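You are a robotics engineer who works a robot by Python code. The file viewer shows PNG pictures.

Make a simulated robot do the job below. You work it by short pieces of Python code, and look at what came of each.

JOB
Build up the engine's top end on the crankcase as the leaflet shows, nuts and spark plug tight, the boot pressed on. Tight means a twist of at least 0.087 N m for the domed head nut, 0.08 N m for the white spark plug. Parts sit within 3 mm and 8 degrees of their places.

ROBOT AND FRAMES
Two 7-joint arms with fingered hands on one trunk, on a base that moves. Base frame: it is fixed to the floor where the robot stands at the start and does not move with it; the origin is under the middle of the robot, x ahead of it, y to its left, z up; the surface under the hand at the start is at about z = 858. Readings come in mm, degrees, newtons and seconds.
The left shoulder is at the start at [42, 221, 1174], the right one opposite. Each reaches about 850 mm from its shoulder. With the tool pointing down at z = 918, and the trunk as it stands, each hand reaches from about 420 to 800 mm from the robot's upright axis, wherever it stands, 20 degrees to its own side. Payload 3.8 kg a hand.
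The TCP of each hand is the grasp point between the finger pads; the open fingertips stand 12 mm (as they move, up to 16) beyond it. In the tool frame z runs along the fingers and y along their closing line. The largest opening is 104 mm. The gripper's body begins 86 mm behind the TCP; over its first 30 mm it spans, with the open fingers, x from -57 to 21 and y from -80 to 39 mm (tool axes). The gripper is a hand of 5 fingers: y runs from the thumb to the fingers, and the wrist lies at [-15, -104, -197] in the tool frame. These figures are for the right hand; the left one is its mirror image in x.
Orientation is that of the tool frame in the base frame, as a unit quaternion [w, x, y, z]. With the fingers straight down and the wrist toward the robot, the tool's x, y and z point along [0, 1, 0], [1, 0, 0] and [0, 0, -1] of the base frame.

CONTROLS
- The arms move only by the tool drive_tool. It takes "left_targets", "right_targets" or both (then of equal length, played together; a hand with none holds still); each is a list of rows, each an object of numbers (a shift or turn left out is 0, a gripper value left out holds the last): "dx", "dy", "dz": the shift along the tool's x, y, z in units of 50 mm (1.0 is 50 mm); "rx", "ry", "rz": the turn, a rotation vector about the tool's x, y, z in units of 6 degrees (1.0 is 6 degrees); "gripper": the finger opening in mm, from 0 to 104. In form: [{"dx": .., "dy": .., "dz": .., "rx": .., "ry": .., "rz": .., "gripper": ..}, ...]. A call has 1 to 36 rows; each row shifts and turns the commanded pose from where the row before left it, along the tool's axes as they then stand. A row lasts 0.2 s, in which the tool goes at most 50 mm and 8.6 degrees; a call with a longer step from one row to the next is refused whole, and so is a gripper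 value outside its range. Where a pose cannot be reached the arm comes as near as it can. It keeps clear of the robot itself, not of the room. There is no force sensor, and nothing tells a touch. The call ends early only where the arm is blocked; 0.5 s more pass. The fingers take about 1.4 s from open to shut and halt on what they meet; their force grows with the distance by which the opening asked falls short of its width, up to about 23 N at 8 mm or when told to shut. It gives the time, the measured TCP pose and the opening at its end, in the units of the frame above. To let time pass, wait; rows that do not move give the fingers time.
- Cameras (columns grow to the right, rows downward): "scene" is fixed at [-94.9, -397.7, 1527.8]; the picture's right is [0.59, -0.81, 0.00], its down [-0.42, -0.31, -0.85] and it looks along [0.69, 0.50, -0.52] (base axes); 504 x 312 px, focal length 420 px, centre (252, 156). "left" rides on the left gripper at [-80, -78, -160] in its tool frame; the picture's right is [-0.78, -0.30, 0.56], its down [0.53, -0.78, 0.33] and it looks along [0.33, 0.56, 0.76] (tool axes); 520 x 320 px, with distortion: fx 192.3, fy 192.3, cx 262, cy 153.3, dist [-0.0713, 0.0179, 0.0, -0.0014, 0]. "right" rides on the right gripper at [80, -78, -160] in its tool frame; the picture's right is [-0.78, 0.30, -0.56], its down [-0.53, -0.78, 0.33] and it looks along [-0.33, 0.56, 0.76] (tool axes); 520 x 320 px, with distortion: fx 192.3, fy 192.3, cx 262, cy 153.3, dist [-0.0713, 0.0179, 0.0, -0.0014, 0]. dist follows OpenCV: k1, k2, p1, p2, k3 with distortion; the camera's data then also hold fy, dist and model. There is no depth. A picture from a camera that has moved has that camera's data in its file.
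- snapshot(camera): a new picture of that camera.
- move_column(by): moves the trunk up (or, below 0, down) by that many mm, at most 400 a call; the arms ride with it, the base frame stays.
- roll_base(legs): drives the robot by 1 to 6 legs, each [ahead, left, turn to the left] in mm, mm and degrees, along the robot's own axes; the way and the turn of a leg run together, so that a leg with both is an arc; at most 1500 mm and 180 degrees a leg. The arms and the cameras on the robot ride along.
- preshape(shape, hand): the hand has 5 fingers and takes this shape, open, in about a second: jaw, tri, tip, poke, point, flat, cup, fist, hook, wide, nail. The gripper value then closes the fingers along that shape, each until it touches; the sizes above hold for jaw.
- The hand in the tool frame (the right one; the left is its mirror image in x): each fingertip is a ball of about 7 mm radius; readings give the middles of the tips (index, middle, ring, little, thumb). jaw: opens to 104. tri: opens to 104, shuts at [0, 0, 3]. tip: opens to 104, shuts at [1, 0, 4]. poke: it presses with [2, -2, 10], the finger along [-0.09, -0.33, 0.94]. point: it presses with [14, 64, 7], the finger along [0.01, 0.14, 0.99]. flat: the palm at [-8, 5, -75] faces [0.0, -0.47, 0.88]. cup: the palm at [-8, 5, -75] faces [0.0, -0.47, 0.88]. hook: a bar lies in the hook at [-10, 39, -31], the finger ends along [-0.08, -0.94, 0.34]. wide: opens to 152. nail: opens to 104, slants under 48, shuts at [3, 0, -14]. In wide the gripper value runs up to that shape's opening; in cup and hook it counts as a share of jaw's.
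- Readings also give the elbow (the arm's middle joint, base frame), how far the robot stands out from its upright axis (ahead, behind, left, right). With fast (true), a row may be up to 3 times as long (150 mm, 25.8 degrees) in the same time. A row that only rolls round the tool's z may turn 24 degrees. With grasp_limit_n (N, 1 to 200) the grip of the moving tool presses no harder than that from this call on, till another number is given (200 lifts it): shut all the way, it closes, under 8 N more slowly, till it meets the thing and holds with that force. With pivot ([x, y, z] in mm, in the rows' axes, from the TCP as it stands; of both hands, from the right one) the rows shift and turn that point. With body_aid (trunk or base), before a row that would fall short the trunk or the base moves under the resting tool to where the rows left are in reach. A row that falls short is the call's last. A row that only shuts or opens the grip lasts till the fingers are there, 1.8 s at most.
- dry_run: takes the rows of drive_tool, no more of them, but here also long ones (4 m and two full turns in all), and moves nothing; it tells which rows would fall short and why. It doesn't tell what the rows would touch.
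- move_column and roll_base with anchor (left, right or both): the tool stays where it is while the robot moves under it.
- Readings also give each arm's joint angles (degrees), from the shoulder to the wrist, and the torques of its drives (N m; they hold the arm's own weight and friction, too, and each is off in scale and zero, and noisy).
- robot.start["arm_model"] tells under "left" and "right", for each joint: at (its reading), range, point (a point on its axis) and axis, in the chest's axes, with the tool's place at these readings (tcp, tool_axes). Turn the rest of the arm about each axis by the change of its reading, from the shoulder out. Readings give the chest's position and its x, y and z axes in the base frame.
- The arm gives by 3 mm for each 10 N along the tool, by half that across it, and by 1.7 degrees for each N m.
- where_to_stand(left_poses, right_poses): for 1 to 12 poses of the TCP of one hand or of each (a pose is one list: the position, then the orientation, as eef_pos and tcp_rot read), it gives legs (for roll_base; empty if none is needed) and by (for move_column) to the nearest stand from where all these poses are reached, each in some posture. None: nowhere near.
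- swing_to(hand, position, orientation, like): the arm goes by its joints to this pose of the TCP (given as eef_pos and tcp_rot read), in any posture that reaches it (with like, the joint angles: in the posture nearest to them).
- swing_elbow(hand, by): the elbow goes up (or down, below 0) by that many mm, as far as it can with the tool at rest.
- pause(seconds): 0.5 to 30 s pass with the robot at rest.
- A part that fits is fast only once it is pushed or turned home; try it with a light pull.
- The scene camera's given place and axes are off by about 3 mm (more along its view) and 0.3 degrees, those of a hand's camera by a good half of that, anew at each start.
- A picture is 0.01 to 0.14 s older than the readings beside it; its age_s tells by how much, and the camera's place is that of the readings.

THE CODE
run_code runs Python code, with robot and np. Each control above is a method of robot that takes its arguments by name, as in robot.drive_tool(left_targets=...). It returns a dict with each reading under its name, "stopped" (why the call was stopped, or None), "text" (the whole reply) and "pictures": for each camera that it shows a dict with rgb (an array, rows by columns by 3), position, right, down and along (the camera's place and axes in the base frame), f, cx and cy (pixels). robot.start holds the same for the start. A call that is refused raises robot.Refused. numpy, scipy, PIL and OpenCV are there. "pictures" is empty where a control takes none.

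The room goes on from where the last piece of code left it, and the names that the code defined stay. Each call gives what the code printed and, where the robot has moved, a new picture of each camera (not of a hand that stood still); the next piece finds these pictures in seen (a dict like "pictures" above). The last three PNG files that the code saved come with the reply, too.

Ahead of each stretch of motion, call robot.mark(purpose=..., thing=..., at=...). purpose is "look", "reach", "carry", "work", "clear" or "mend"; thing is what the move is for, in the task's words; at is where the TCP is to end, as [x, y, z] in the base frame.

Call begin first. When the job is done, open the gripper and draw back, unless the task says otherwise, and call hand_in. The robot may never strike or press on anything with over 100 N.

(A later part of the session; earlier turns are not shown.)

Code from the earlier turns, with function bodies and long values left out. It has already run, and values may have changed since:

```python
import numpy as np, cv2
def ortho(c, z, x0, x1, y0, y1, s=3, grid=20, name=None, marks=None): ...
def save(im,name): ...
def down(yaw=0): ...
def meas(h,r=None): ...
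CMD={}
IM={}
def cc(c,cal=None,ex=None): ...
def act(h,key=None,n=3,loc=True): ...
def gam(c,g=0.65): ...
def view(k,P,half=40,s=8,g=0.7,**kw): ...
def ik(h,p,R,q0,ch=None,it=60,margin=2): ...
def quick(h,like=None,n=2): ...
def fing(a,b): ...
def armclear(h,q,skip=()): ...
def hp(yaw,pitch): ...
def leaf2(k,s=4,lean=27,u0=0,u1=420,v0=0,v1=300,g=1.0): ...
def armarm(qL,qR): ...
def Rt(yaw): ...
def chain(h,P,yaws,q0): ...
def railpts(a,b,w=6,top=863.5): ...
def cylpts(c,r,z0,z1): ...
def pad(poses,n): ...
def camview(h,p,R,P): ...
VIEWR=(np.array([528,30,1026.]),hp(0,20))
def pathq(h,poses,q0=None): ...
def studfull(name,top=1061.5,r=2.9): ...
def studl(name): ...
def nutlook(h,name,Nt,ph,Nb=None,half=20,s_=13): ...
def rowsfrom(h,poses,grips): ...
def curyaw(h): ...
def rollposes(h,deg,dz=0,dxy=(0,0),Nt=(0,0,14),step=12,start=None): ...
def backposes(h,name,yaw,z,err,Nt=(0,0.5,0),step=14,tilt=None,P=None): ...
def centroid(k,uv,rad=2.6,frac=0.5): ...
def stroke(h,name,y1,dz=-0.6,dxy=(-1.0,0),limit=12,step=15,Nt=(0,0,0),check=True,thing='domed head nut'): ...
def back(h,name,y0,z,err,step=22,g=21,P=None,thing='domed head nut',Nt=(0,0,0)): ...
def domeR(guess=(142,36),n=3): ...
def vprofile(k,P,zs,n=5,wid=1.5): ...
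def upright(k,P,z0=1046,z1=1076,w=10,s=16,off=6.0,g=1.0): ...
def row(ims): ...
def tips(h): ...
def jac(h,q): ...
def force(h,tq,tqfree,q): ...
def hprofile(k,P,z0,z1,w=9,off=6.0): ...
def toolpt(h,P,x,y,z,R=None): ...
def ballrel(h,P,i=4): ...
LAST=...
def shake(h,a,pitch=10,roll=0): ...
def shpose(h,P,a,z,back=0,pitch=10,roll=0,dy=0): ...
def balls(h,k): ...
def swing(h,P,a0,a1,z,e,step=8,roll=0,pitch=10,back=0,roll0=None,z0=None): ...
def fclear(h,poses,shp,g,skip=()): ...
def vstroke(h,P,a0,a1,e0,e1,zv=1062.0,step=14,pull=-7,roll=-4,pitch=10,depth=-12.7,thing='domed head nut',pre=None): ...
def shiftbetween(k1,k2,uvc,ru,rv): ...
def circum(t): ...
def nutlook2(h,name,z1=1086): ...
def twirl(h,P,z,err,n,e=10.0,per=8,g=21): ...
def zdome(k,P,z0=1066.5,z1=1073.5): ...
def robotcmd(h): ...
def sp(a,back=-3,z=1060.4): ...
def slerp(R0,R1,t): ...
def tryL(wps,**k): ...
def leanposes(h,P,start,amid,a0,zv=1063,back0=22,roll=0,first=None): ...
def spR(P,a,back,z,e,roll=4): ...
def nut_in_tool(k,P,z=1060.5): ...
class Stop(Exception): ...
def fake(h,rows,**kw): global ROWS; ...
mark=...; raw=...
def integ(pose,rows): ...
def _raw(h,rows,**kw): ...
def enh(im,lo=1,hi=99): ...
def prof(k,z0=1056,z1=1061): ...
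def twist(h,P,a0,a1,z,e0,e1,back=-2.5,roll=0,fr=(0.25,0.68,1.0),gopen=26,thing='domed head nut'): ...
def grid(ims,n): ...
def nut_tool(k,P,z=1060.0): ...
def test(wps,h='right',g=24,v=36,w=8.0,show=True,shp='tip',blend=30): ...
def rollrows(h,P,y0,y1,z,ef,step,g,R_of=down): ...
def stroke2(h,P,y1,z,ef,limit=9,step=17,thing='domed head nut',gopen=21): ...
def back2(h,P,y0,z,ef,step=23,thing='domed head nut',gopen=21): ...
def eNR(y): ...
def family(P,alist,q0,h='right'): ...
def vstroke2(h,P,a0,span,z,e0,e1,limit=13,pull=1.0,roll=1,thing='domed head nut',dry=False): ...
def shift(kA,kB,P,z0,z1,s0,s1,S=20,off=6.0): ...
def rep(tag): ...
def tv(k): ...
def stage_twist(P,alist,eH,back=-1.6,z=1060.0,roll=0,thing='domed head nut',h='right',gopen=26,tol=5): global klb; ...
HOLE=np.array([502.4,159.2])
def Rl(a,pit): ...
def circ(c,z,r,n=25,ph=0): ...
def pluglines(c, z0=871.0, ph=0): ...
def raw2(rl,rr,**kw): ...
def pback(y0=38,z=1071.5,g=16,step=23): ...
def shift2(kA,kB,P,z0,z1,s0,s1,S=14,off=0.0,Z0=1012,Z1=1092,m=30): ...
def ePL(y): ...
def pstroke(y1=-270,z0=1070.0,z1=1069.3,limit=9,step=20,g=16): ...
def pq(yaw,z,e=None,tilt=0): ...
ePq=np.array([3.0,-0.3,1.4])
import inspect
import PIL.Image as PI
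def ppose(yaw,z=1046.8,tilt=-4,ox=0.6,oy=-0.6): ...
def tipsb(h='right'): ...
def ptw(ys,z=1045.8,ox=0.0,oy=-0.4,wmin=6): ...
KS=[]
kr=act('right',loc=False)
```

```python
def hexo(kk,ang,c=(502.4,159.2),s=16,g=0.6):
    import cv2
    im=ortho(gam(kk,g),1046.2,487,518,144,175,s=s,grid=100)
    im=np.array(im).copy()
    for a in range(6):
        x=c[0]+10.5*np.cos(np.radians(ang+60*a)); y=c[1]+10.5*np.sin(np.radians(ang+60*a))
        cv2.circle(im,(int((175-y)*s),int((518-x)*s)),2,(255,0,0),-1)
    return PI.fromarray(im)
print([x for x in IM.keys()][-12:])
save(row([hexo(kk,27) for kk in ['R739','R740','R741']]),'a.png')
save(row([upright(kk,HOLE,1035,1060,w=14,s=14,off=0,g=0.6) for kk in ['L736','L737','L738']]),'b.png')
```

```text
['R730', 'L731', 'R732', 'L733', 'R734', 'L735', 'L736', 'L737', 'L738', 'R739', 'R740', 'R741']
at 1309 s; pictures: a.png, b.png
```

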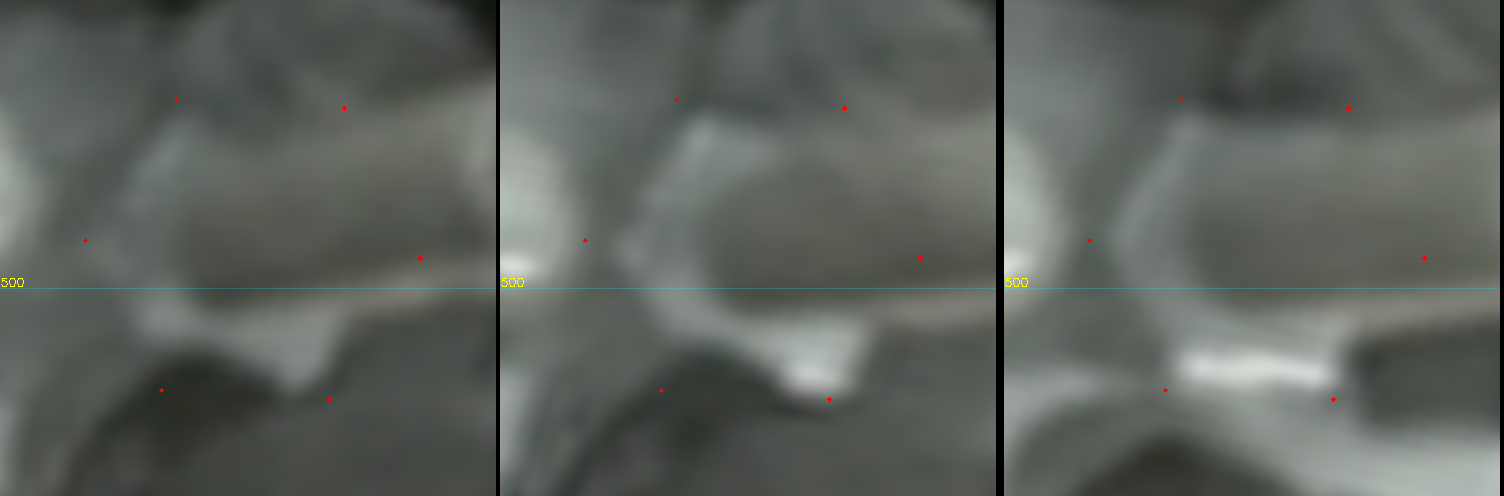

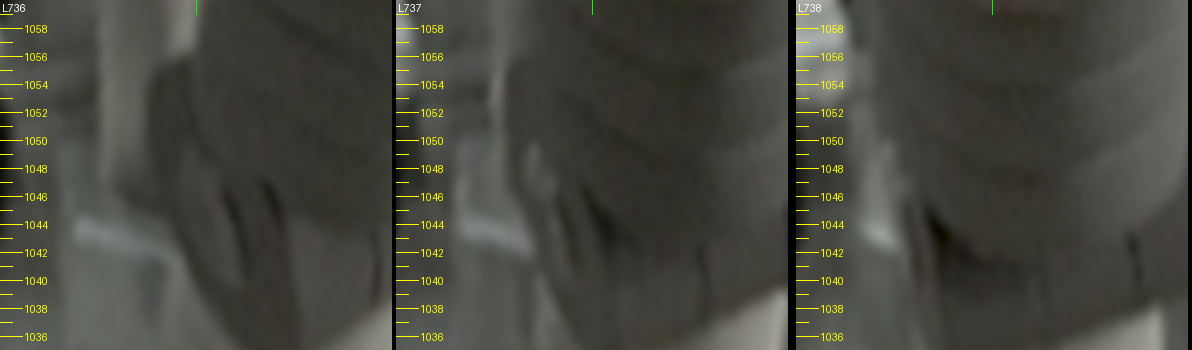

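```python
mark('work','white spark plug',[502.4,159.2,1047])
ys=[-32,-24,-16,-8,0,7,7]
poses=[ppose(y,1046.2,ox=0.2,oy=-0.5) for y in ys]
r=raw('right',rowsfrom('right',poses,[16]*len(poses)),grasp_limit_n=200)
rep('back'); print(tipsb())
k=act('left'); kr=act('right',loc=False)
print(nut_tool(kr,np.array(HOLE),1043))
save(row([view(k,np.array([502.4,159.2,1046]),half=45,s=7,g=0.7),view(kr,np.array([502.4,159.2,1050]),half=45,s=7,g=0.7)]),'a.png')
save(row([upright(kk,HOLE,1025,1060,w=14,s=14,off=0,g=0.6) for kk in ['L731',k]]),'b.png')
```

```text
back t 1311.2 idx [1.0, 15.8, 2.3] th [-0.4, -16.4, 3.5] w 19.3 err [ 2.4 -1.5  1.8] tq [-0.77, -0.62, 0.05]
[[ 517.7  160.9 1045.5]
 [ 486.1  155.8 1041.9]]
L742 n 43 ex [-0.04  0.8  -0.    0.   -0.03 -0.11] sd [0.16 0.19 0.43] med 0.17
   L742 tool [ 520.76  297.1  1022.2 ] - cmd [ 0.76  0.1  -0.8 ] rot [0.09 0.31 0.1 ]
   R743 tool [ 502.   158.1 1046.6] - cmd [ 2.42 -1.47  1.77] rot [-0.21 -0.31 -0.47]
[1.1 0.3 3.6]
at 1311 s; pictures: scene, right, a.png, b.png
```

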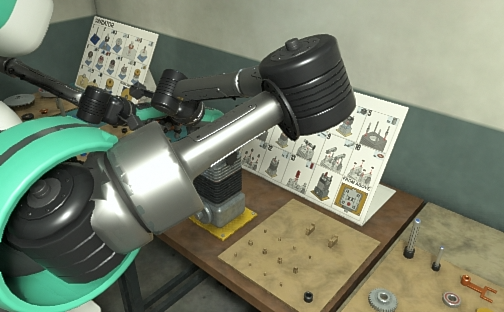

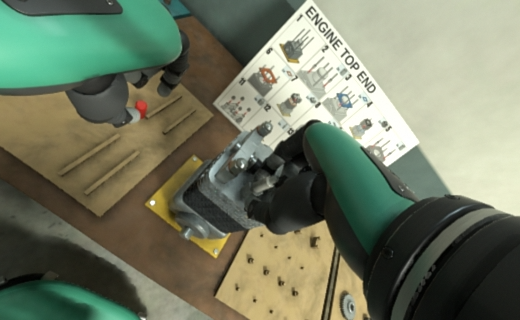

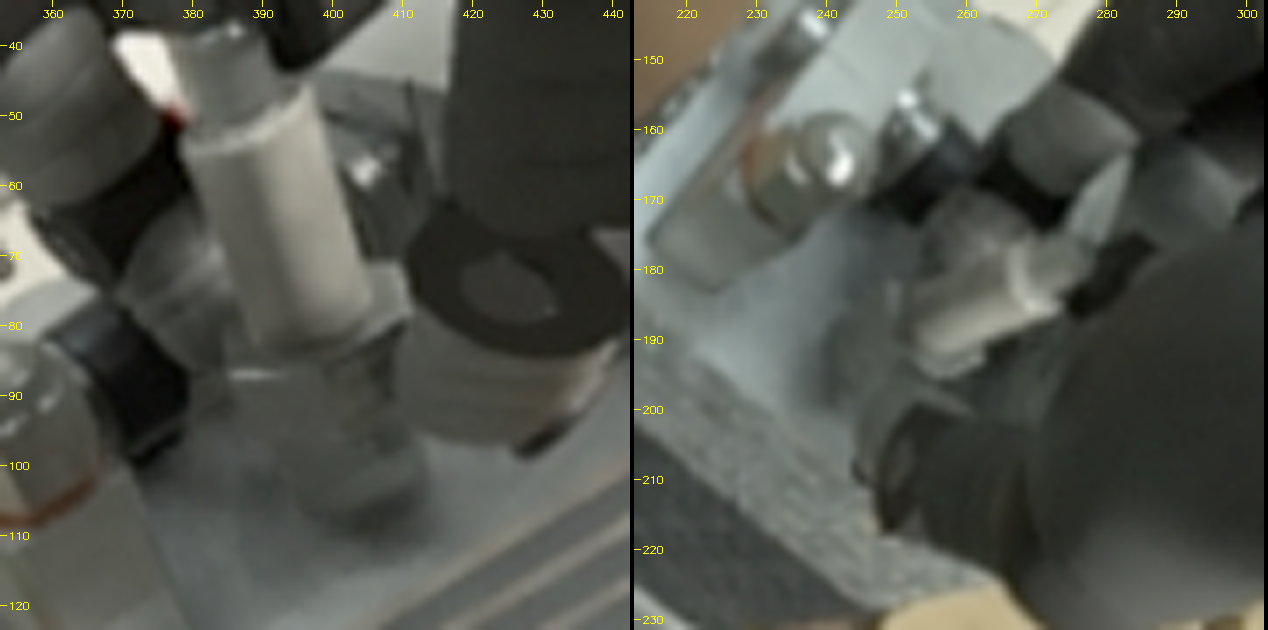

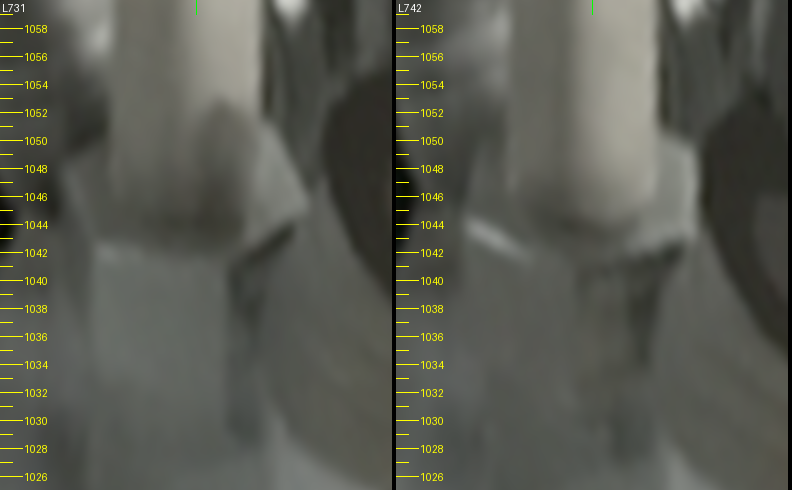

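```python
P1=ppose(6,1046.0,ox=0.2,oy=-0.4)
r=raw('right',rowsfrom('right',[P1,P1,P1],[10,10,10]),grasp_limit_n=200)
rep('10'); print(tipsb())
T=np.array(LAST['right_fingertips'])
KS=[]
if LAST['right_gripper_width']>9 and abs(T[0,0]-T[4,0])<3.5:
    r=raw('right',[dict(gripper=0),dict(gripper=0)],grasp_limit_n=200)
    rep('0'); print(tipsb())
    for ys in ([2,-2,-6,-10],[-14,-18,-22],[-26,-30,-34],[-37,-40]):
        ok=ptw(ys,wmin=5.5)
        KS.append(quick('right',n=1))
        if not ok: print('not ok'); break
    r=raw('right',[dict(gripper=16),dict(gripper=16)],grasp_limit_n=200)
    rep('open'); print(tipsb())
    kr=act('right',loc=False); KS.append(kr)
    save(grid([hexo(kk,27,s=12) for kk in ['R741']+KS],3),'a.png')
```

```text
10 t 1312.4 idx [1.7, 10.5, 2.9] th [1.6, -10.0, 2.4] w 11.6 err [2.2 0.5 2.2] tq [-0.84, -0.43, 0.01]
[[ 512.4  162.8 1044.6]
 [ 492.   160.8 1043.7]]
0 t 1313.1 idx [1.4, 11.2, 2.9] th [1.6, -10.0, 2.4] w 12.9 err [2.3 0.9 2.1] tq [-0.84, 0.05, 0.02]
[[ 513.2  163.  1044.6]
 [ 492.1  161.2 1043.6]]
-10 t 1314.4 idx [1.8, 10.3, 3.0] th [-0.5, -11.5, 2.1] w 10.6 err [2.6 1.2 2.5] tq [-0.83, 0.76, -0.14]
[[ 512.8  160.5 1044.7]
 [ 491.   162.1 1044. ]] line -4.2 dist 21.9
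-22 t 1315.4 idx [1.9, 8.9, 2.8] th [-5.0, -10.4, 2.3] w 8.8 err [2.9 1.8 1.8] tq [-0.72, 1.25, -0.03]
[[ 511.6  159.6 1044.1]
 [ 491.2  160.5 1043.1]] line -2.5 dist 20.4
-34 t 1316.2 idx [2.8, 9.0, 2.2] th [-5.0, -9.0, 1.2] w 9.3 err [2.8 1.9 2.3] tq [-0.44, 1.73, -0.02]
[[ 511.5  158.6 1045.2]
 [ 492.1  162.2 1044.8]] line -10.5 dist 19.7
-40 t 1317.0 idx [1.7, 7.9, 1.4] th [-6.5, -10.2, 2.1] w 8.8 err [4.4 1.  2.3] tq [0.25, 1.73, -0.02]
[[ 511.1  156.8 1045.9]
 [ 492.   162.  1043.9]] line -15.2 dist 19.9
open t 1318.3 idx [0.2, 13.1, 3.3] th [-6.6, -13.9, 1.5] w 18.5 err [ 1.  -0.2  2.3] tq [-0.64, 0.37, 0.03]
[[ 510.7  150.9 1044.3]
 [ 485.7  163.3 1044.3]]
   R748 tool [ 500.5  159.4 1046.7] - cmd [ 0.99 -0.15  2.27] rot [-0.34 -0.07 -0.44]
at 1318 s; pictures: scene, right, a.png
```

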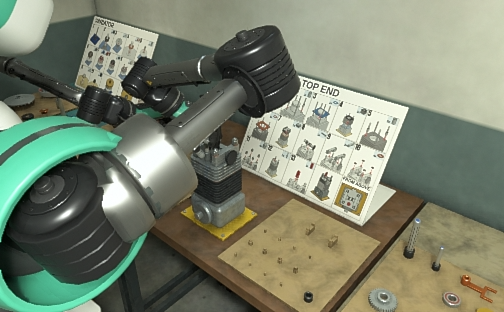

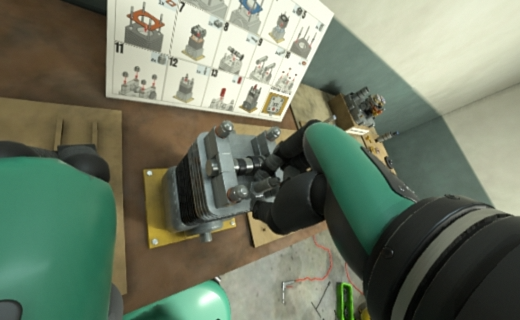

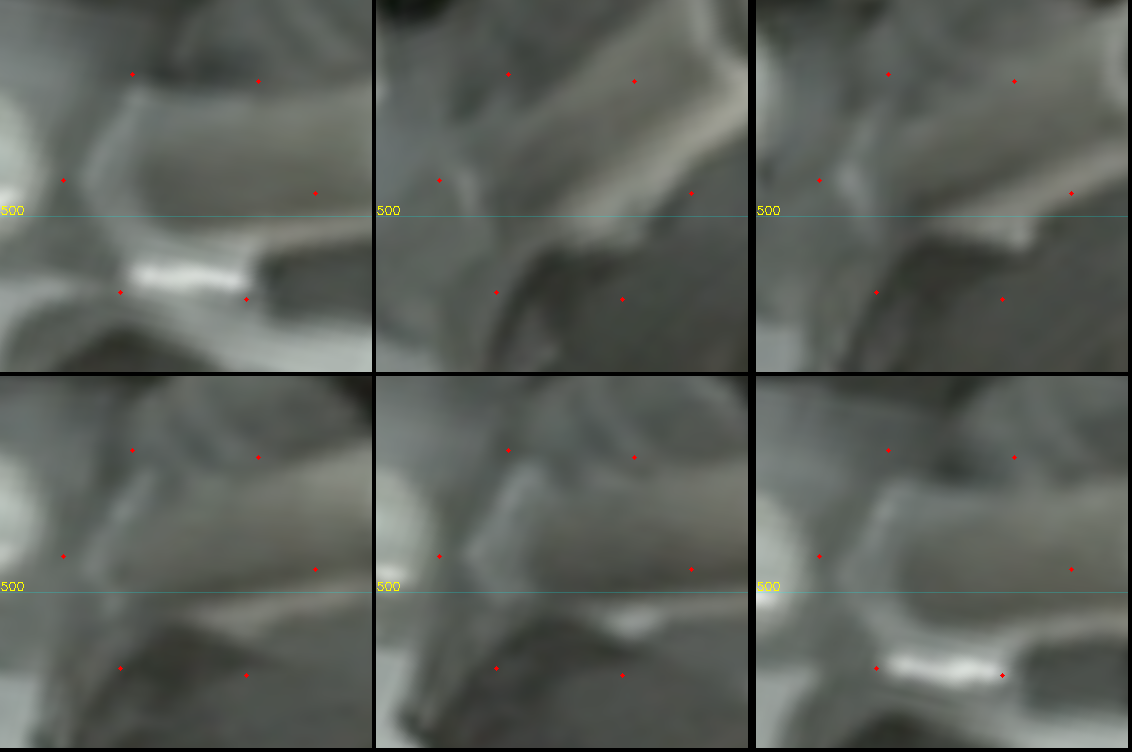

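```python
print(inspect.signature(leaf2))
save(leaf2('R389',s=4),'a.png')
B=np.array([592.4,344,875.])
cands=[]
for kk,v in IM.items():
    try:
        c=cc(kk)
    except Exception as e:
        continue
    pos=np.array(v['position']); d=B-pos; dist=np.linalg.norm(d)
    ca=d@np.array(v['along'])/dist
    if kk[0] in 'LR' and ca>0.6 and dist<330: cands.append((round(dist),kk,round(ca,2)))
cands.sort(); print(cands[:60])
```

```text
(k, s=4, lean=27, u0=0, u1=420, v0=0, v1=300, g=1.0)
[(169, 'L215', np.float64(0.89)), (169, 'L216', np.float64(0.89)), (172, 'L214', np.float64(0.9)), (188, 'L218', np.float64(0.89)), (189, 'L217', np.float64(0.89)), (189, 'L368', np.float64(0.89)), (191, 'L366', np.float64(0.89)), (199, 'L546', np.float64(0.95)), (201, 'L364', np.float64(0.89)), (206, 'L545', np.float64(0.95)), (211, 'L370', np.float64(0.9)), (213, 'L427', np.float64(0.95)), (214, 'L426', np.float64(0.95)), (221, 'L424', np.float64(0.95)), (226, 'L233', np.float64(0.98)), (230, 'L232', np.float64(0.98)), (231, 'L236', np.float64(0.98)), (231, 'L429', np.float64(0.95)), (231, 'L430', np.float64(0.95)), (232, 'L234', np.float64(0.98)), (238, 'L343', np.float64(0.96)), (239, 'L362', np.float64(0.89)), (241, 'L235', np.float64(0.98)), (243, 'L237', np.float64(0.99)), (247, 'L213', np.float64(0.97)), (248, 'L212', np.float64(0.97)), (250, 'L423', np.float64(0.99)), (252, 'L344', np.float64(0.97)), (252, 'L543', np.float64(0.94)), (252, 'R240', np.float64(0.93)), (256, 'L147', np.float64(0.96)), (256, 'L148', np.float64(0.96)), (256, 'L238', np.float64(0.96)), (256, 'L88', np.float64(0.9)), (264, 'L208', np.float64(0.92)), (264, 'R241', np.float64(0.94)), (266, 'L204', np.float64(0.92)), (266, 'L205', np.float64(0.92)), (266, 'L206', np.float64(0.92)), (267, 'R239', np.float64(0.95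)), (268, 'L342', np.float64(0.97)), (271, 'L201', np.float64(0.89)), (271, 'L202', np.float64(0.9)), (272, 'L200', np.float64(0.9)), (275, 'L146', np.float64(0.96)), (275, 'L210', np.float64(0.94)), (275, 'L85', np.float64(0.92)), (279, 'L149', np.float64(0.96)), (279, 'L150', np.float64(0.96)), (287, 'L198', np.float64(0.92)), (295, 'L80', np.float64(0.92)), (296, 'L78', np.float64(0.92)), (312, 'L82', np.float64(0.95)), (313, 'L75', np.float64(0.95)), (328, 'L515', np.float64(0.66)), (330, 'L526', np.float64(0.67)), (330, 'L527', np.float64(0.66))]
at 1318 s; pictures: a.png
```

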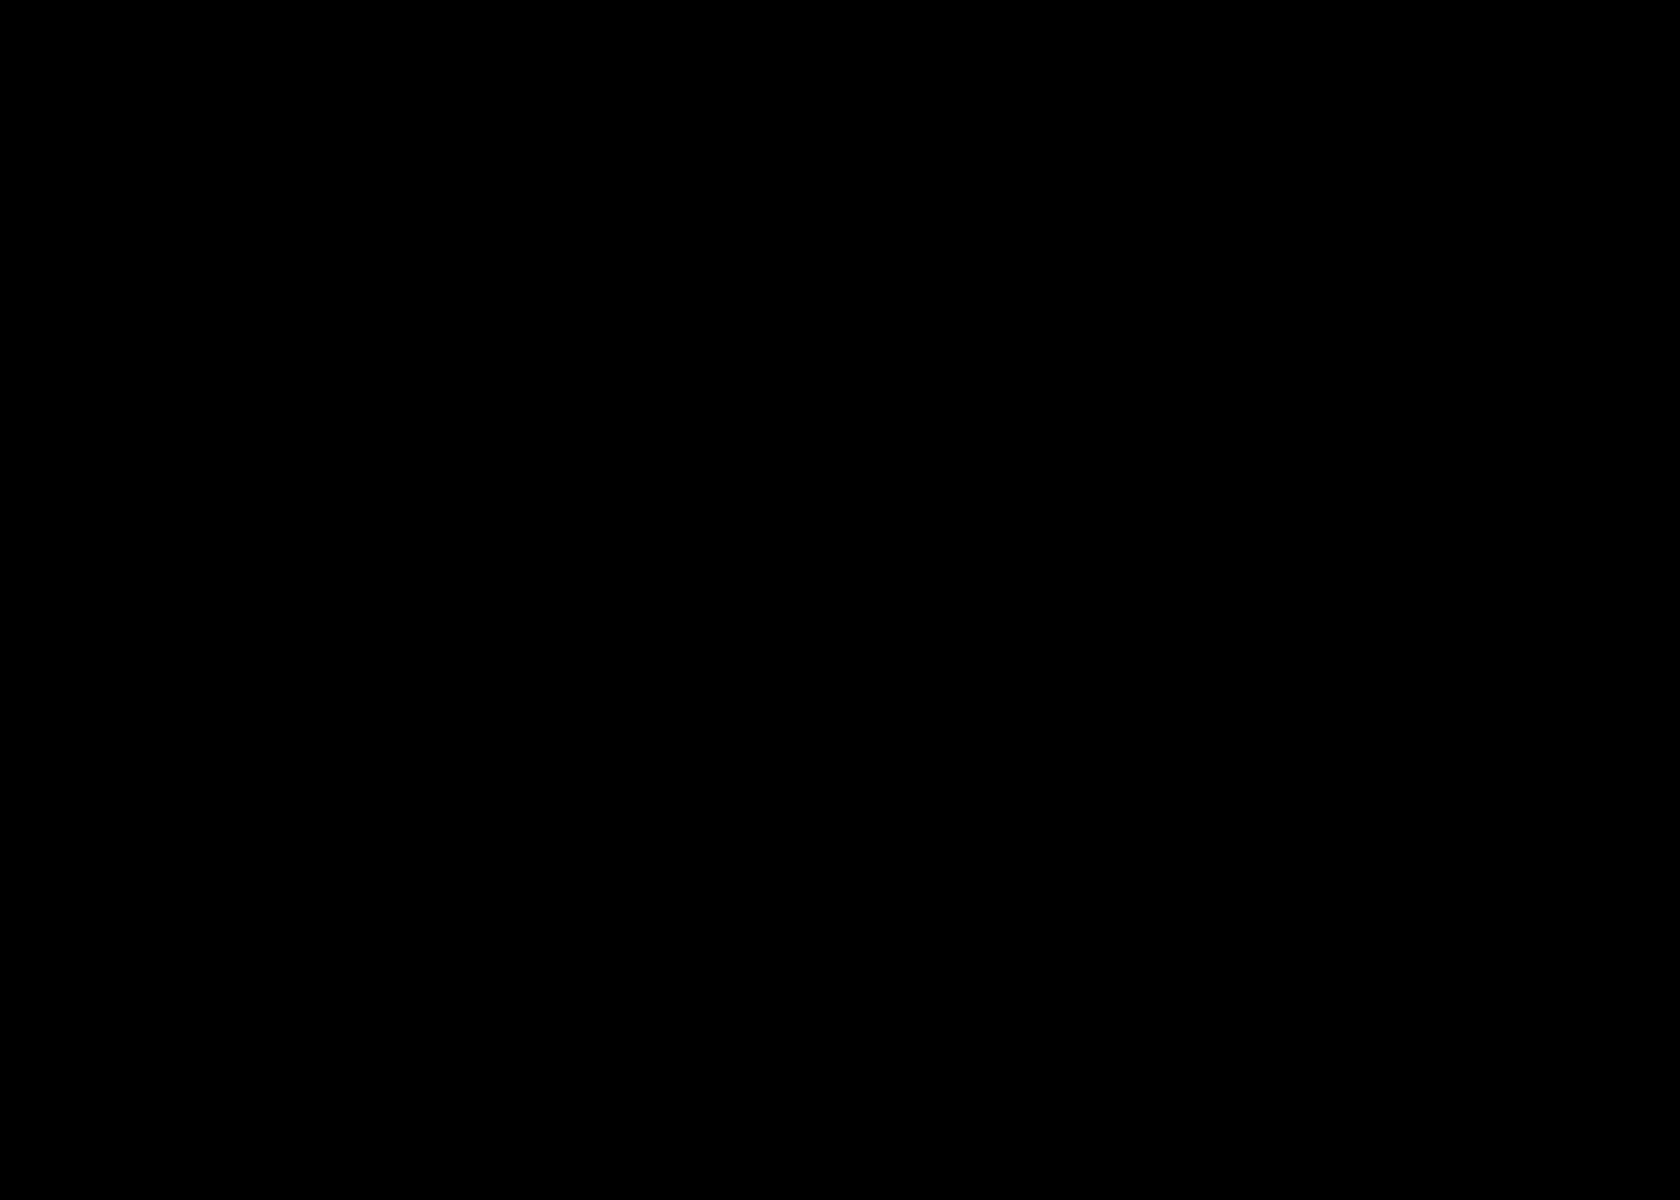

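```python
import types
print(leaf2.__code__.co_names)
short={}
for nm,fn in list(globals().items()):
    if isinstance(fn,types.FunctionType) and fn.__globals__ is globals():
        import dis
        gl={i.argval for i in dis.get_instructions(fn) if i.opname=='LOAD_GLOBAL'}
        s=[x for x in gl if x in ('B','d','c','v','pos','T','P1','a','b','k','kr','im','r','p','R','rows','poses','ys','ok','KS','cands','ca','dist','kk','t','x','e')]
        if s: short[nm]=s
print(short)
save(row([view(kk,np.array([592.4,344,875.]),half=32,s=8,g=0.8) for kk in ['L215','L368','L546']]),'b.png')
save(PI.fromarray(np.uint8(np.clip(IM['R389']['rgb'],0,255))).resize((1560,960),PI.BICUBIC),'a.png')
```

```text
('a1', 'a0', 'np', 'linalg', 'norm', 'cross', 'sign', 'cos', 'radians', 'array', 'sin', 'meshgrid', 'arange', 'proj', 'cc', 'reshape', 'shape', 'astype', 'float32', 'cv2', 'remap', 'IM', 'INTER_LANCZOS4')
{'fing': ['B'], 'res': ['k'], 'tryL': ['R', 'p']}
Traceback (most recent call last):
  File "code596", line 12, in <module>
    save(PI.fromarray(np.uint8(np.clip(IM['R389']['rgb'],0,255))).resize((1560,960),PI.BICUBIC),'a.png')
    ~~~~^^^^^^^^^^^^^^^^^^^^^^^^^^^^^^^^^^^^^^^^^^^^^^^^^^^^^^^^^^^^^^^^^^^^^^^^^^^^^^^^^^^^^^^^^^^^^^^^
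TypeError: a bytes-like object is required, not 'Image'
at 1318 s; pictures: b.png
```

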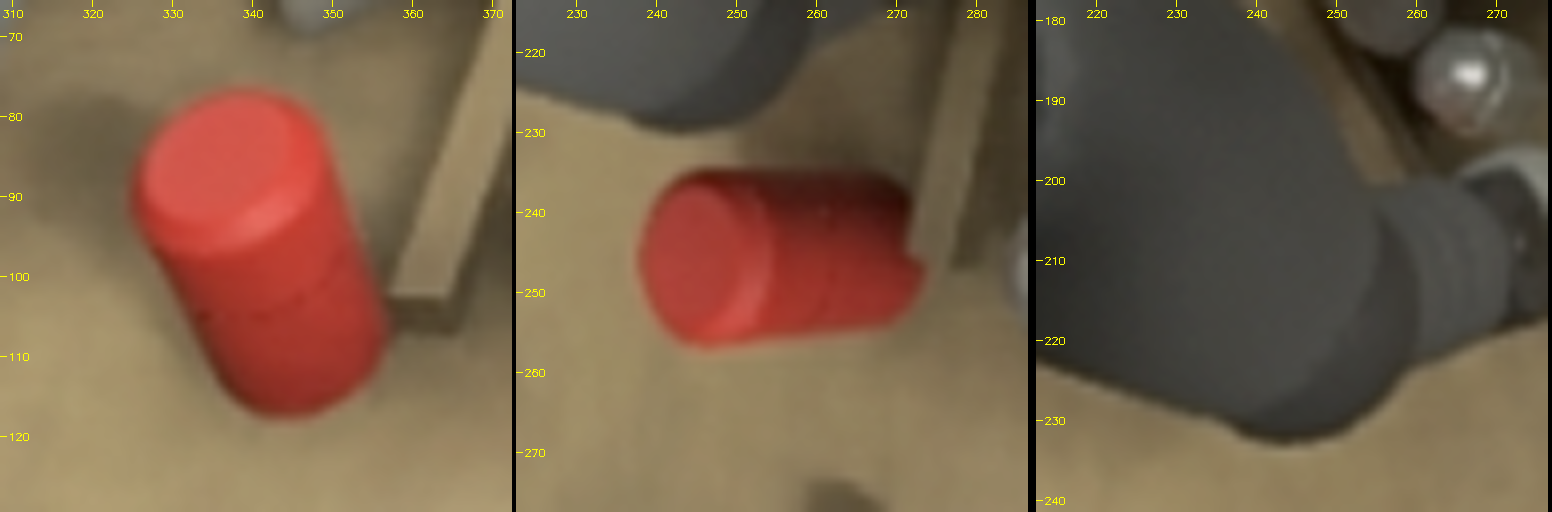

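```python
users=[nm for nm,fn in list(globals().items()) if isinstance(fn,types.FunctionType) and fn.__globals__ is globals() and 'fing' in fn.__code__.co_names]
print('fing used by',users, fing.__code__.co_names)
import cv2
im=np.uint8(np.clip(IM['R389']['rgb'],0,255))
save(cv2.resize(im,(1560,960),interpolation=cv2.INTER_CUBIC),'a.png')
```

```text
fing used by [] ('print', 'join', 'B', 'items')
at 1318 s; pictures: a.png
```

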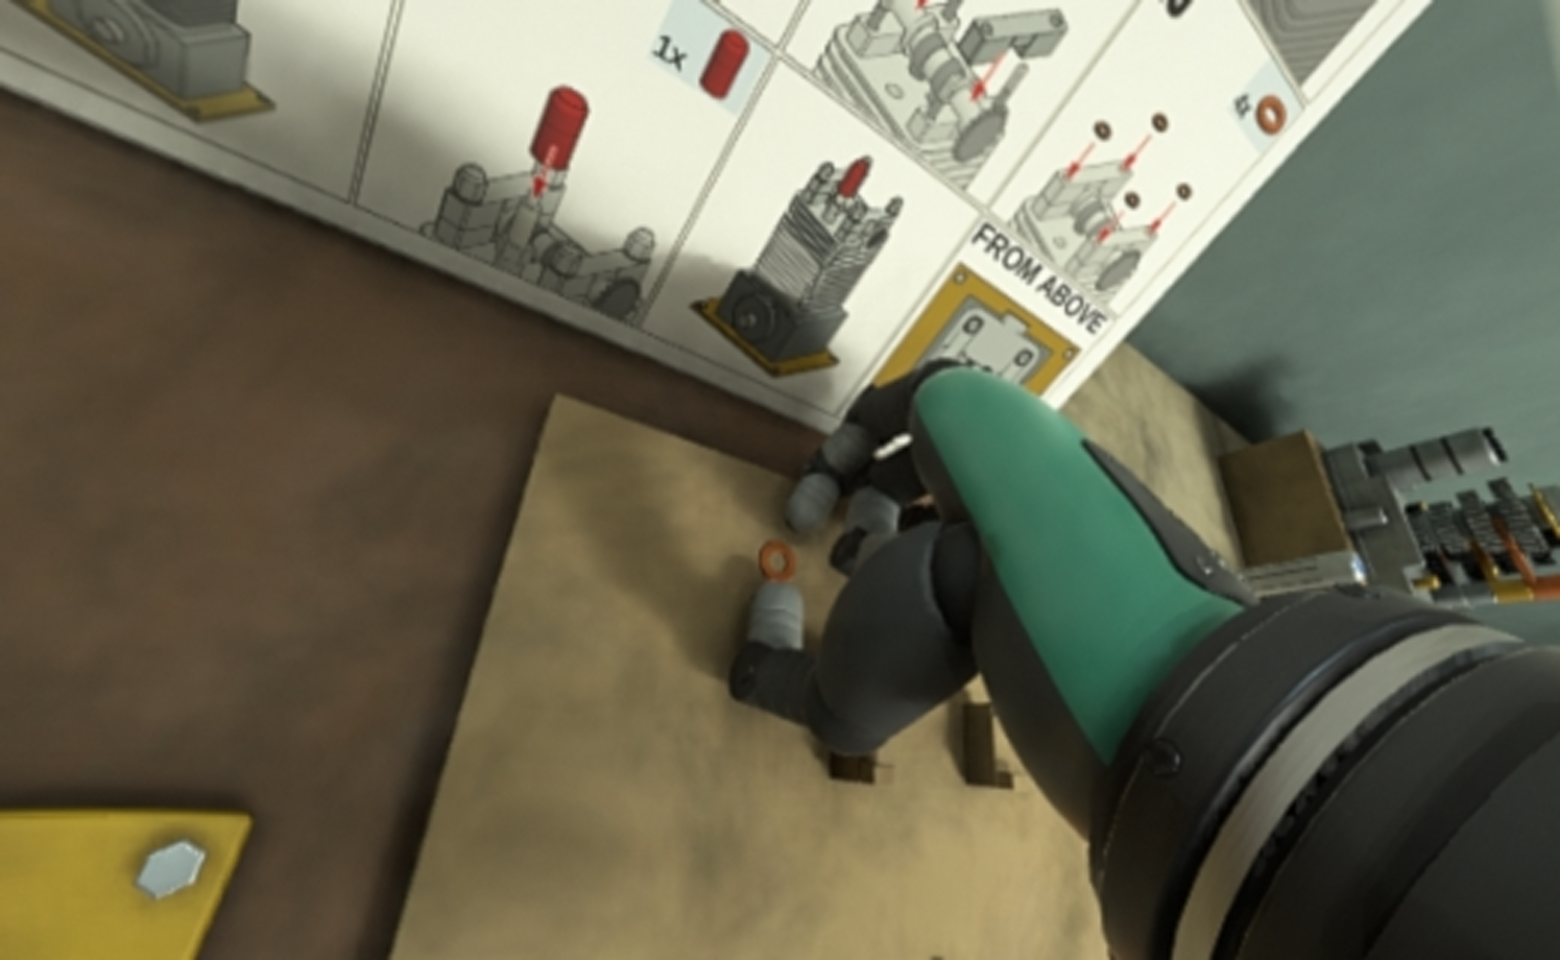

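```python
BO=np.array([592.4,344.0])
ims=[]
for kk in ['L215','L368','L233']:
    L=[circ(BO,z,r,36,0) for z,r in ((858,8.3),(889.5,8.3),(892,6.8))]
    ims.append(view(kk,np.array([592.4,344,875.]),half=30,s=8,g=0.8,lines=L))
save(row(ims),'a.png')
save(row([upright(kk,BO,850,905,w=16,s=10,off=0,g=0.8) for kk in ['L215','L368','L233','R240']]),'b.png')
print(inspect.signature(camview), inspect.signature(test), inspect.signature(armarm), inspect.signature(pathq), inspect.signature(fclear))
qL=np.array(LAST['left_joint angles']); qR=np.array(LAST['right_joint angles'])
print(qL,qR)
for yaw in (-30,-20,-10,0,15):
    o=ik('left',np.array([502.4,159.2,1090.]),down(yaw),qL); print(yaw,o)
print(camview('right',np.array(VIEWR[0]),VIEWR[1],np.array([502.4,159.2,1075])))
```

```text
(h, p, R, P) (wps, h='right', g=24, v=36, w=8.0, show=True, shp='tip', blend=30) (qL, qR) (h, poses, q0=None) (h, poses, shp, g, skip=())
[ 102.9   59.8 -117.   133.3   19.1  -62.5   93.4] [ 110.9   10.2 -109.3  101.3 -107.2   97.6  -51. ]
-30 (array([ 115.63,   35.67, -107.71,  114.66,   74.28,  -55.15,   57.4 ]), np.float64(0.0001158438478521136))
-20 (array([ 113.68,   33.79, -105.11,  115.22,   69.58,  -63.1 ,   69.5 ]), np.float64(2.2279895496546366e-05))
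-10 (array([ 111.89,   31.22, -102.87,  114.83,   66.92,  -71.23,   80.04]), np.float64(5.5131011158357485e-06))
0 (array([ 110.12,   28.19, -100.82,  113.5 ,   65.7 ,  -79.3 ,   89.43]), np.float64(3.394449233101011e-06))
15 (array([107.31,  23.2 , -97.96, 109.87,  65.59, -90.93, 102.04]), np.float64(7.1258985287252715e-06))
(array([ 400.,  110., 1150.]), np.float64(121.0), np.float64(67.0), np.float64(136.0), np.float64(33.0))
at 1318 s; pictures: a.png, b.png
```

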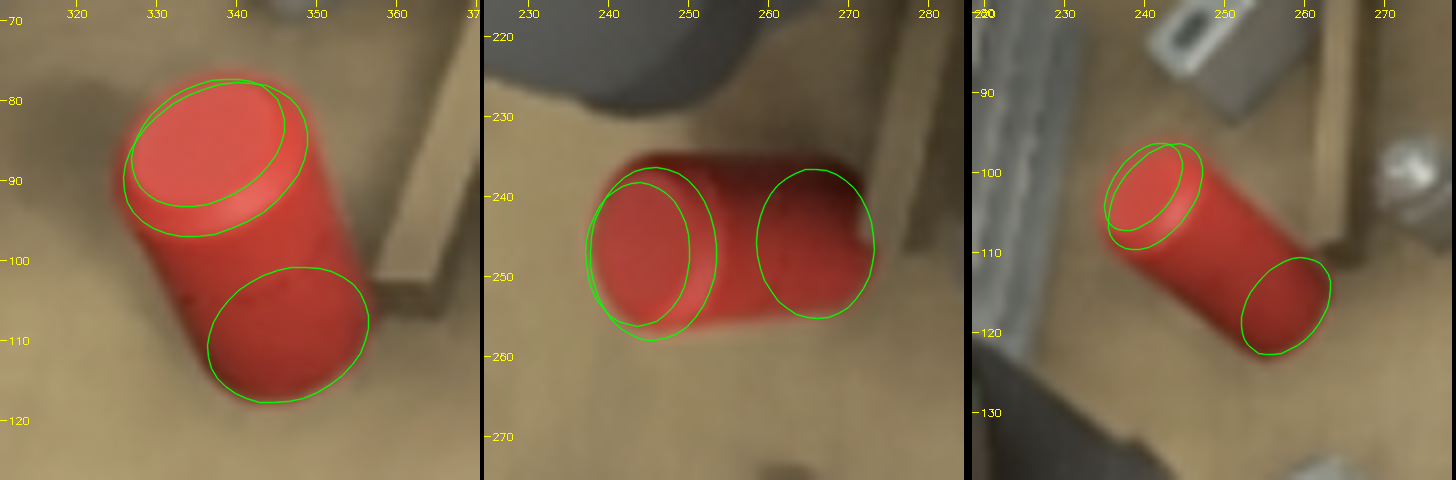

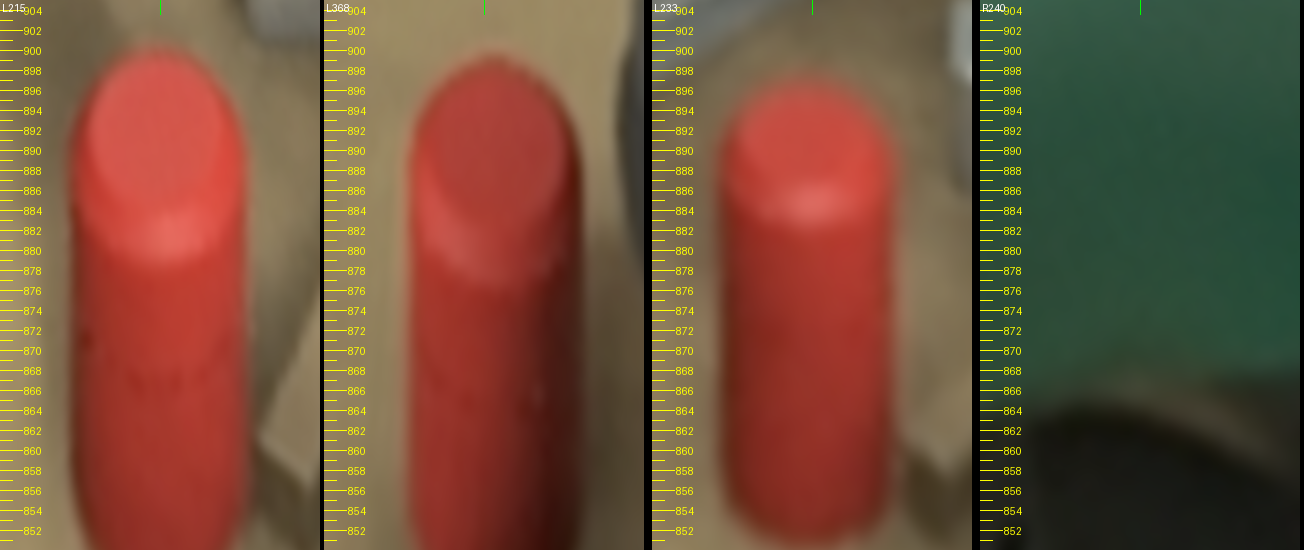

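```python
PT=np.array([502.4,159.2,1078.])
qLp=ik('left',np.array([502.4,159.2,1088.]),down(-20),qL)[0]
qLp2=ik('left',np.array([502.4,159.2,1130.]),down(-20),qL)[0]
out=[]
for yaw in (0,15,30,45,60):
  for pit in (10,20,35,50):
    Rr=hp(yaw,pit)
    for x_ in range(520,681,30):
      for y_ in range(-60,81,28):
        for z_ in range(960,1081,30):
            p_=np.array([x_,y_,z_],float)
            cam,u_,v_,dd,el=camview('right',p_,Rr,PT)
            az=np.degrees(np.arctan2(cam[1]-PT[1],cam[0]-PT[0]))
            if 50<u_<250 and 45<v_<220 and dd<175 and el<32 and az>-125:
                out.append((yaw,pit,x_,y_,z_,int(u_),int(v_),int(dd),int(el),int(az)))
print(len(out))
good=[]
for o in out:
    p_=np.array(o[2:5],float); Rr=hp(o[0],o[1])
    q_,e_=ik('right',p_,Rr,qR)
    if e_>0.5: continue
    ac=armclear('right',q_)[:2]
    aa=armarm(qLp,q_)
    aa=aa[0] if isinstance(aa,tuple) else aa
    if ac[0]>25 and aa>45: good.append((o,np.round(q_).astype(int).tolist(),round(ac[0]),ac[1],round(aa)))
print(len(good))
for g_ in sorted(good,key=lambda g:g[0][7]+2*g[0][8])[:30]: print(g_)
```

```text
41
Traceback (most recent call last):
  File "code599", line 25, in <module>
    if ac[0]>25 and aa>45: good.append((o,np.round(q_).astype(int).tolist(),round(ac[0]),ac[1],round(aa)))
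       ^^^^^^^^
TypeError: '>' not supported between instances of 'tuple' and 'int'
at 1318 s; pictures: none, as the robot has not moved
```

```python
print(armclear('right',qR)[:2], armarm(qL,qR))
good=[]
for o in out:
    p_=np.array(o[2:5],float); Rr=hp(o[0],o[1])
    q_,e_=ik('right',p_,Rr,qR)
    if e_>0.5: print(o,'ik',round(e_,1)); continue
    ac=armclear('right',q_)[:2]
    aa=armarm(qLp,q_)
    print(o,np.round(q_).astype(int).tolist(),ac,aa)
```

```text
[(60.8, 'body', 'sNL'), (63.8, 'body', 'sNR')] 22
(0, 10, 550, 80, 960, 249, 57, 63, 25, 179) [109, 33, -128, 115, -144, 60, -73] [(2.3, 'body', 'camshaft'), (14.8, 'body', 'barR')] 14
(0, 20, 520, 80, 990, 241, 67, 116, 18, 179) [115, 33, -133, 127, -156, 70, -60] [(20.8, 'body', 'sNR'), (22.4, 'body', 'camshaft')] 23
(0, 20, 520, 80, 1020, 213, 105, 128, 31, 179) [118, 35, -130, 129, -151, 70, -65] [(36.0, 'body', 'sNR'), (50.2, 'body', 'camshaft')] 24
(0, 20, 550, 80, 990, 228, 86, 88, 24, 179) [114, 32, -132, 121, -155, 66, -63] [(12.6, 'body', 'camshaft'), (20.2, 'body', 'sFR')] 23
(0, 35, 520, 80, 990, 248, 55, 138, -1, 179) [120, 15, -145, 128, -162, 83, -37] [(14.9, 'body', 'sNR'), (24.0, 'body', 'barR')] 19
(0, 35, 520, 80, 1020, 222, 93, 141, 12, 179) [125, 18, -145, 131, -162, 81, -39] [(34.7, 'body', 'sNR'), (47.2, 'body', 'barR')] 24
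(0, 35, 520, 80, 1050, 199, 126, 150, 23, 179) [131, 20, -145, 134, -161, 78, -40] [(57.2, 'body', 'sNR'), (70.6, 'body', 'barR')] 27
(0, 35, 550, 80, 990, 249, 55, 108, -1, 179) [120, 16, -145, 122, -162, 78, -39] [(11.6, 'body', 'camshaft'), (12.2, 'body', 'sNR')] 15
(0, 35, 550, 80, 1020, 216, 102, 112, 15, 179) [125, 18, -145, 126, -162, 76, -40] [(21.8, 'body', 'sNR'), (31.9, 'body', 'barR')] 19
(0, 35, 550, 80, 1050, 188, 142, 123, 28, 179) [129, 21, -145, 128, -162, 74, -42] [(42.1, 'body', 'sNR'), (54.5, 'body', 'barR')] 28
(0, 35, 580, 80, 1020, 206, 118, 83, 20, 179) [124, 18, -145, 120, -162, 71, -42] [(16.7, 'body', 'sNR'), (18.4, 'body', 'camshaft')] 18
(0, 35, 610, 80, 1020, 185, 150, 56, 31, 179) [122, 17, -145, 114, -162, 66, -43] [(2.0, 'body', 'camshaft'), (16.2, 'body', 'barR')] 4
(0, 35, 670, 80, 990, 217, 72, 12, -8, 3) [115, 13, -145, 98, -162, 58, -45] [(-2.3, 'camera', 'sNL'), (2.1, 'body', 'camshaft')] -36
(0, 50, 520, 80, 990, 249, 53, 161, -16, 179) [114, 5, -145, 124, -162, 101, -30] [(17.2, 'body', 'sNR'), (30.7, 'body', 'barR')] 13
(0, 50, 520, 80, 1020, 226, 87, 156, -5, 179) [119, 6, -145, 128, -162, 100, -30] [(36.8, 'body', 'sNR'), (49.5, 'body', 'barR')] 16
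(0, 50, 520, 80, 1050, 203, 119, 156, 6, 179) [125, 8, -145, 131, -162, 97, -31] [(55.8, 'body', 'sNR'), (67.9, 'body', 'barR')] 12
(0, 50, 520, 80, 1080, 181, 151, 162, 16, 179) [131, 11, -145, 134, -162, 95, -32] [(74.4, 'body', 'sNR'), (86.0, 'body', 'barR')] 11
(0, 50, 550, 80, 1020, 229, 83, 126, -7, 179) [119, 7, -145, 123, -162, 94, -32] [(14.5, 'body', 'sNR'), (27.7, 'body', 'barR')] 2
(0, 50, 550, 80, 1050, 201, 123, 126, 7, 179) [125, 9, -145, 126, -162, 92, -33] [(33.7, 'body', 'sNR'), (46.0, 'body', 'barR')] 12
(0, 50, 550, 80, 1080, 174, 162, 133, 20, 179) [130, 12, -145, 129, -162, 90, -34] [(52.5, 'body', 'sNR'), (64.2, 'body', 'barR')] 17
(0, 50, 580, 80, 1020, 234, 77, 96, -9, 179) [119, 8, -145, 117, -162, 89, -34] [(-5.0, 'body', 'sNR'), (5.9, 'body', 'barR')] -3
(0, 50, 580, 80, 1050, 197, 130, 96, 9, 179) [124, 10, -145, 121, -162, 87, -35] [(11.8, 'body', 'sNR'), (24.3, 'body', 'barR')] 5
(0, 50, 580, 80, 1080, 162, 181, 105, 25, 179) [129, 12, -145, 124, -162, 85, -36] [(30.8, 'body', 'sNR'), (45.5, 'body', 'barR')] 10
(0, 50, 610, 80, 1020, 243, 65, 67, -13, 179) [118, 8, -145, 112, -162, 84, -36] [(-8.9, 'body', 'sNR'), (-8.5, 'body', 'barR')] -5
(0, 50, 610, 80, 1050, 189, 142, 67, 13, 179) [123, 10, -145, 115, -162, 82, -37] [(-2.2, 'body', 'sNR'), (14.7, 'body', 'barR')] -1
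(0, 50, 640, 80, 1050, 169, 175, 38, 23, 178) [121, 10, -145, 109, -162, 77, -38] [(12.1, 'body', 'sFR'), (12.3, 'body', 'camshaft')] -17
(30, 35, 610, 52, 1050, 74, 65, 146, 24, -120) [64, 60, -74, 114, -160, 26, -123] [(85.7, 'body', 'camshaft'), (86.7, 'body', 'sFR')] 89
(30, 50, 610, 52, 1050, 92, 50, 150, 6, -123) [19, 42, -28, 113, -157, 17, -158] [(81.5, 'body', 'camshaft'), (87.6, 'body', 'sFR')] 94
(30, 50, 610, 52, 1080, 63, 95, 156, 17, -123) [22, 44, -28, 116, -155, 21, -156] [(94.6, 'body', 'camshaft'), (102.4, 'body', 'sFR')] 89
(45, 10, 550, 52, 1020, 202, 48, 173, 30, -123) [125, 48, -138, 111, -94, 16, -160] [(52.8, 'body', 'sFR'), (61.4, 'body', 'camshaft')] 63
(45, 20, 580, 80, 1020, 180, 64, 148, 26, -121) [119, 46, -136, 108, -140, 7, -115] [(46.4, 'body', 'sFR'), (55.2, 'body', 'camshaft')] 58
(45, 20, 610, 80, 1020, 126, 46, 137, 29, -109) [120, 40, -139, 100, -148, 1, -104] [(53.3, 'body', 'sFR'), (61.0, 'body', 'camshaft')] 76
(45, 35, 580, 80, 1020, 188, 61, 162, 10, -123) [76, 61, -92, 110, -153, 8, -129] [(54.2, 'body', 'sFR'), (56.8, 'body', 'camshaft')] 63
(45, 35, 580, 80, 1050, 167, 94, 170, 20, -123) [89, 61, -103, 112, -157, 8, -119] [(77.5, 'body', 'sFR'), (78.9, 'body', 'camshaft')] 58
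(45, 35, 610, 80, 1050, 124, 79, 157, 22, -114) [92, 57, -106, 105, -150, 5, -123] [(75.2, 'body', 'sFR'), (77.8, 'body', 'camshaft')] 75
(45, 35, 610, 80, 1080, 105, 116, 170, 31, -114) [104, 56, -115, 107, -158, 4, -110] [(96.6, 'body', 'sFR'), (99.3, 'body', 'camshaft')] 68
(45, 35, 640, 80, 1050, 56, 56, 148, 23, -102) [96, 52, -110, 98, -145, 1, -125] [(80.3, 'body', 'sFR'), (83.0, 'body', 'camshaft')] 90
(45, 50, 610, 80, 1050, 133, 73, 162, 5, -116) [50, 57, -64, 104, -148, -3, -146] [(73.5, 'body', 'camshaft'), (76.6, 'body', 'sFR')] 79
(45, 50, 610, 80, 1080, 109, 110, 167, 16, -116) [56, 59, -67, 107, -153, 0, -137] [(89.6, 'body', 'camshaft'), (93.4, 'body', 'sFR')] 73
(60, 10, 550, 80, 1020, 234, 71, 172, 30, -119) [140, 27, -145, 111, -82, -8, -164] [(94.1, 'body', 'sNR'), (110.4, 'body', 'sFR')] -47
(60, 20, 580, 80, 1020, 200, 58, 173, 22, -110) [119, 45, -137, 107, -82, 0, -170] [(45.4, 'body', 'sFR'), (54.0, 'body', 'camshaft')] 51
at 1318 s; pictures: none, as the robot has not moved
```

```python
VR2=(np.array([610,76,1038.]),hp(42,24))
print(camview('right',*VR2,PT))
p0,R0=CMD['right']
wR=[(p0+[0,0,22],R0),(np.array([501,158,1098.]),down(-32)),(np.array([545,118,1108.]),hp(0,10)),(np.array([600,82,1075.]),hp(34,21)),VR2]
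posR,qsR=test(wR,h='right',g=26,v=30,w=8.0,shp='tip',blend=25)
wL=[(np.array([575,335,975.]),hp(-16,6)),(np.array([592.4,344,925.]),down(-20))]
posL,qsL=test(wL,h='left',g=36,v=30,w=8.0,shp='tri',blend=30)
print(len(posR),len(posL))
```

```text
(array([ 455.,   44., 1152.]), np.float64(114.0), np.float64(70.0), np.float64(145.0), np.float64(31.0))
13 every row is in reach
      [ 112.   11. -108.  102. -106.   98.  -52.]
      [ 117.   28. -108.  113. -116.   81.  -79.]
      [ 114.   46. -114.  116. -132.   47. -106.]
      [ 110.   50. -124.  104. -130.   10. -131.]
      [ 110.   50. -124.  104. -130.   10. -131.]
6 every row is in reach
      [ 104.   60. -118.  130.   23.  -58.   89.]
      [ 105.   50. -126.  101.   60.  -33.   53.]
      [ 105.   48. -127.   99.   63.  -31.   50.]
13 6
at 1318 s; pictures: scene
```

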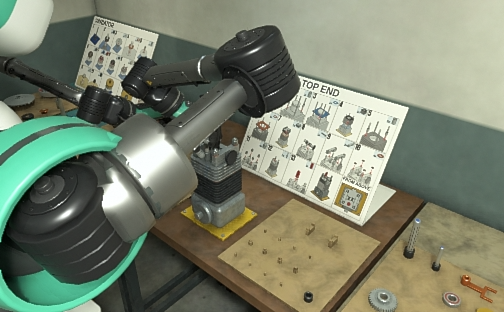

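```python
for i,(pp,RR) in enumerate(posR):
    print(i,pp.round(1),armclear('right',qsR[i])[:1],armarm(qsL[min(i,len(qsL)-1)],qsR[i]))
print(fclear('right',posR[2:],'tip',26))
for i,(pp,RR) in enumerate(posL):
    print(i,pp.round(1),armclear('left',qsL[i])[:2])
print(fclear('left',posL,'tri',104))
print(fclear('left',posL,'tri',36))
print(fclear('left',[(np.array([592.4,344,884.]),down(-20))],'tri',30,skip=('boot',)))
qq=ik('left',np.array([592.4,344,884.]),down(-20),qsL[-1])[0]; print(qq.round(),armclear('left',qq)[:2])
```

```text
0 [ 499.5  159.5 1059.5] [(72.9, 'body', 'sNL')] 26
1 [ 500.6  158.4 1086.9] [(101.4, 'body', 'sNL')] 49
2 [ 507.5  152.1 1098.9] [(113.4, 'body', 'sNL')] 78
3 [ 518.8  141.8 1102. ] [(115.1, 'body', 'sNR')] 104
4 [ 529.6  132.  1104.4] [(114.7, 'body', 'sNR')] 117
5 [ 541.   122.3 1104.8] [(111.4, 'body', 'sNR')] 131
6 [ 552.5  113.5 1102.1] [(104.5, 'body', 'sNR')] 143
7 [ 564.2  105.5 1096.5] [(95.9, 'body', 'sNR')] 154
8 [ 576.6   97.3 1089. ] [(89.6, 'body', 'sNR')] 167
9 [ 589.6   88.8 1081.1] [(90.0, 'body', 'sNR')] 180
10 [ 601.4   81.2 1066.9] [(83.4, 'body', 'sFR')] 194
11 [ 607.3   77.6 1048.1] [(72.4, 'body', 'sFR')] 202
12 [ 610.   76. 1038.] [(67.5, 'body', 'sFR')] 207
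[(26.9, 'sNL', [0.0, -21.0, 3.0]), (21.9, 'sNR', [0.0, -21.0, 3.0]), (21.3, 'sNR', [0.0, -21.0, 3.0]), (25.0, 'sNR', [0.0, -21.0, 3.0]), (24.1, 'sFR', [0.0, -21.0, 3.0]), (17.8, 'sFR', [0.0, -21.0, 3.0]), (19.4, 'sFR', [0.0, -21.0, 3.0]), (31.1, 'sFR', [0.0, -21.0, 3.0]), (42.4, 'barR', [0.0, -21.0, 3.0]), (41.4, 'head', [0.0, -21.0, 3.0]), (43.4, 'head', [0.0, -21.0, 3.0])]
0 [ 529.8  303.8 1014.5] [(92.2, 'body', 'sNL'), (98.8, 'body', 'barL')]
1 [549.3 317.3 997.4] [(101.9, 'body', 'sFL'), (102.6, 'camera', 'sNL')]
2 [568.1 330.1 979.5] [(93.1, 'camera', 'sNL'), (103.0, 'camera', 'barL')]
3 [581.4 338.3 956.3] [(84.8, 'camera', 'sNL'), (92.9, 'camera', 'barL')]
4 [589.1 342.3 934.5] [(79.4, 'camera', 'sNL'), (85.1, 'camera', 'barL')]
5 [592.4 344.  925. ] [(78.2, 'camera', 'sNL'), (82.9, 'camera', 'barL')]
[(82.8, 'head', [-8.0, 59.0, 4.0]), (94.6, 'head', [-8.0, 64.0, -14.0]), (89.9, 'boot', [9.0, 59.0, 4.0]), (69.7, 'boot', [9.0, 59.0, 4.0]), (55.8, 'boot', [9.0, 59.0, 4.0]), (50.6, 'rails', [9.0, 59.0, 4.0])]
[(83.8, 'head', [-8.0, 31.0, -5.0]), (95.9, 'head', [-8.0, 39.0, -20.0]), (80.0, 'boot', [9.0, 25.0, 4.0]), (55.5, 'boot', [9.0, 25.0, 4.0]), (34.8, 'boot', [9.0, 25.0, 4.0]), (26.8, 'boot', [-0.0, -26.0, 3.0])]
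[(9.6, 'rails', [-8.0, 22.0, 4.0])]
[  99.   46. -127.   95.   56.  -28.   55.] [(70.3, 'camera', 'head'), (74.1, 'camera', 'barL')]
at 1318 s; pictures: none, as the robot has not moved
```

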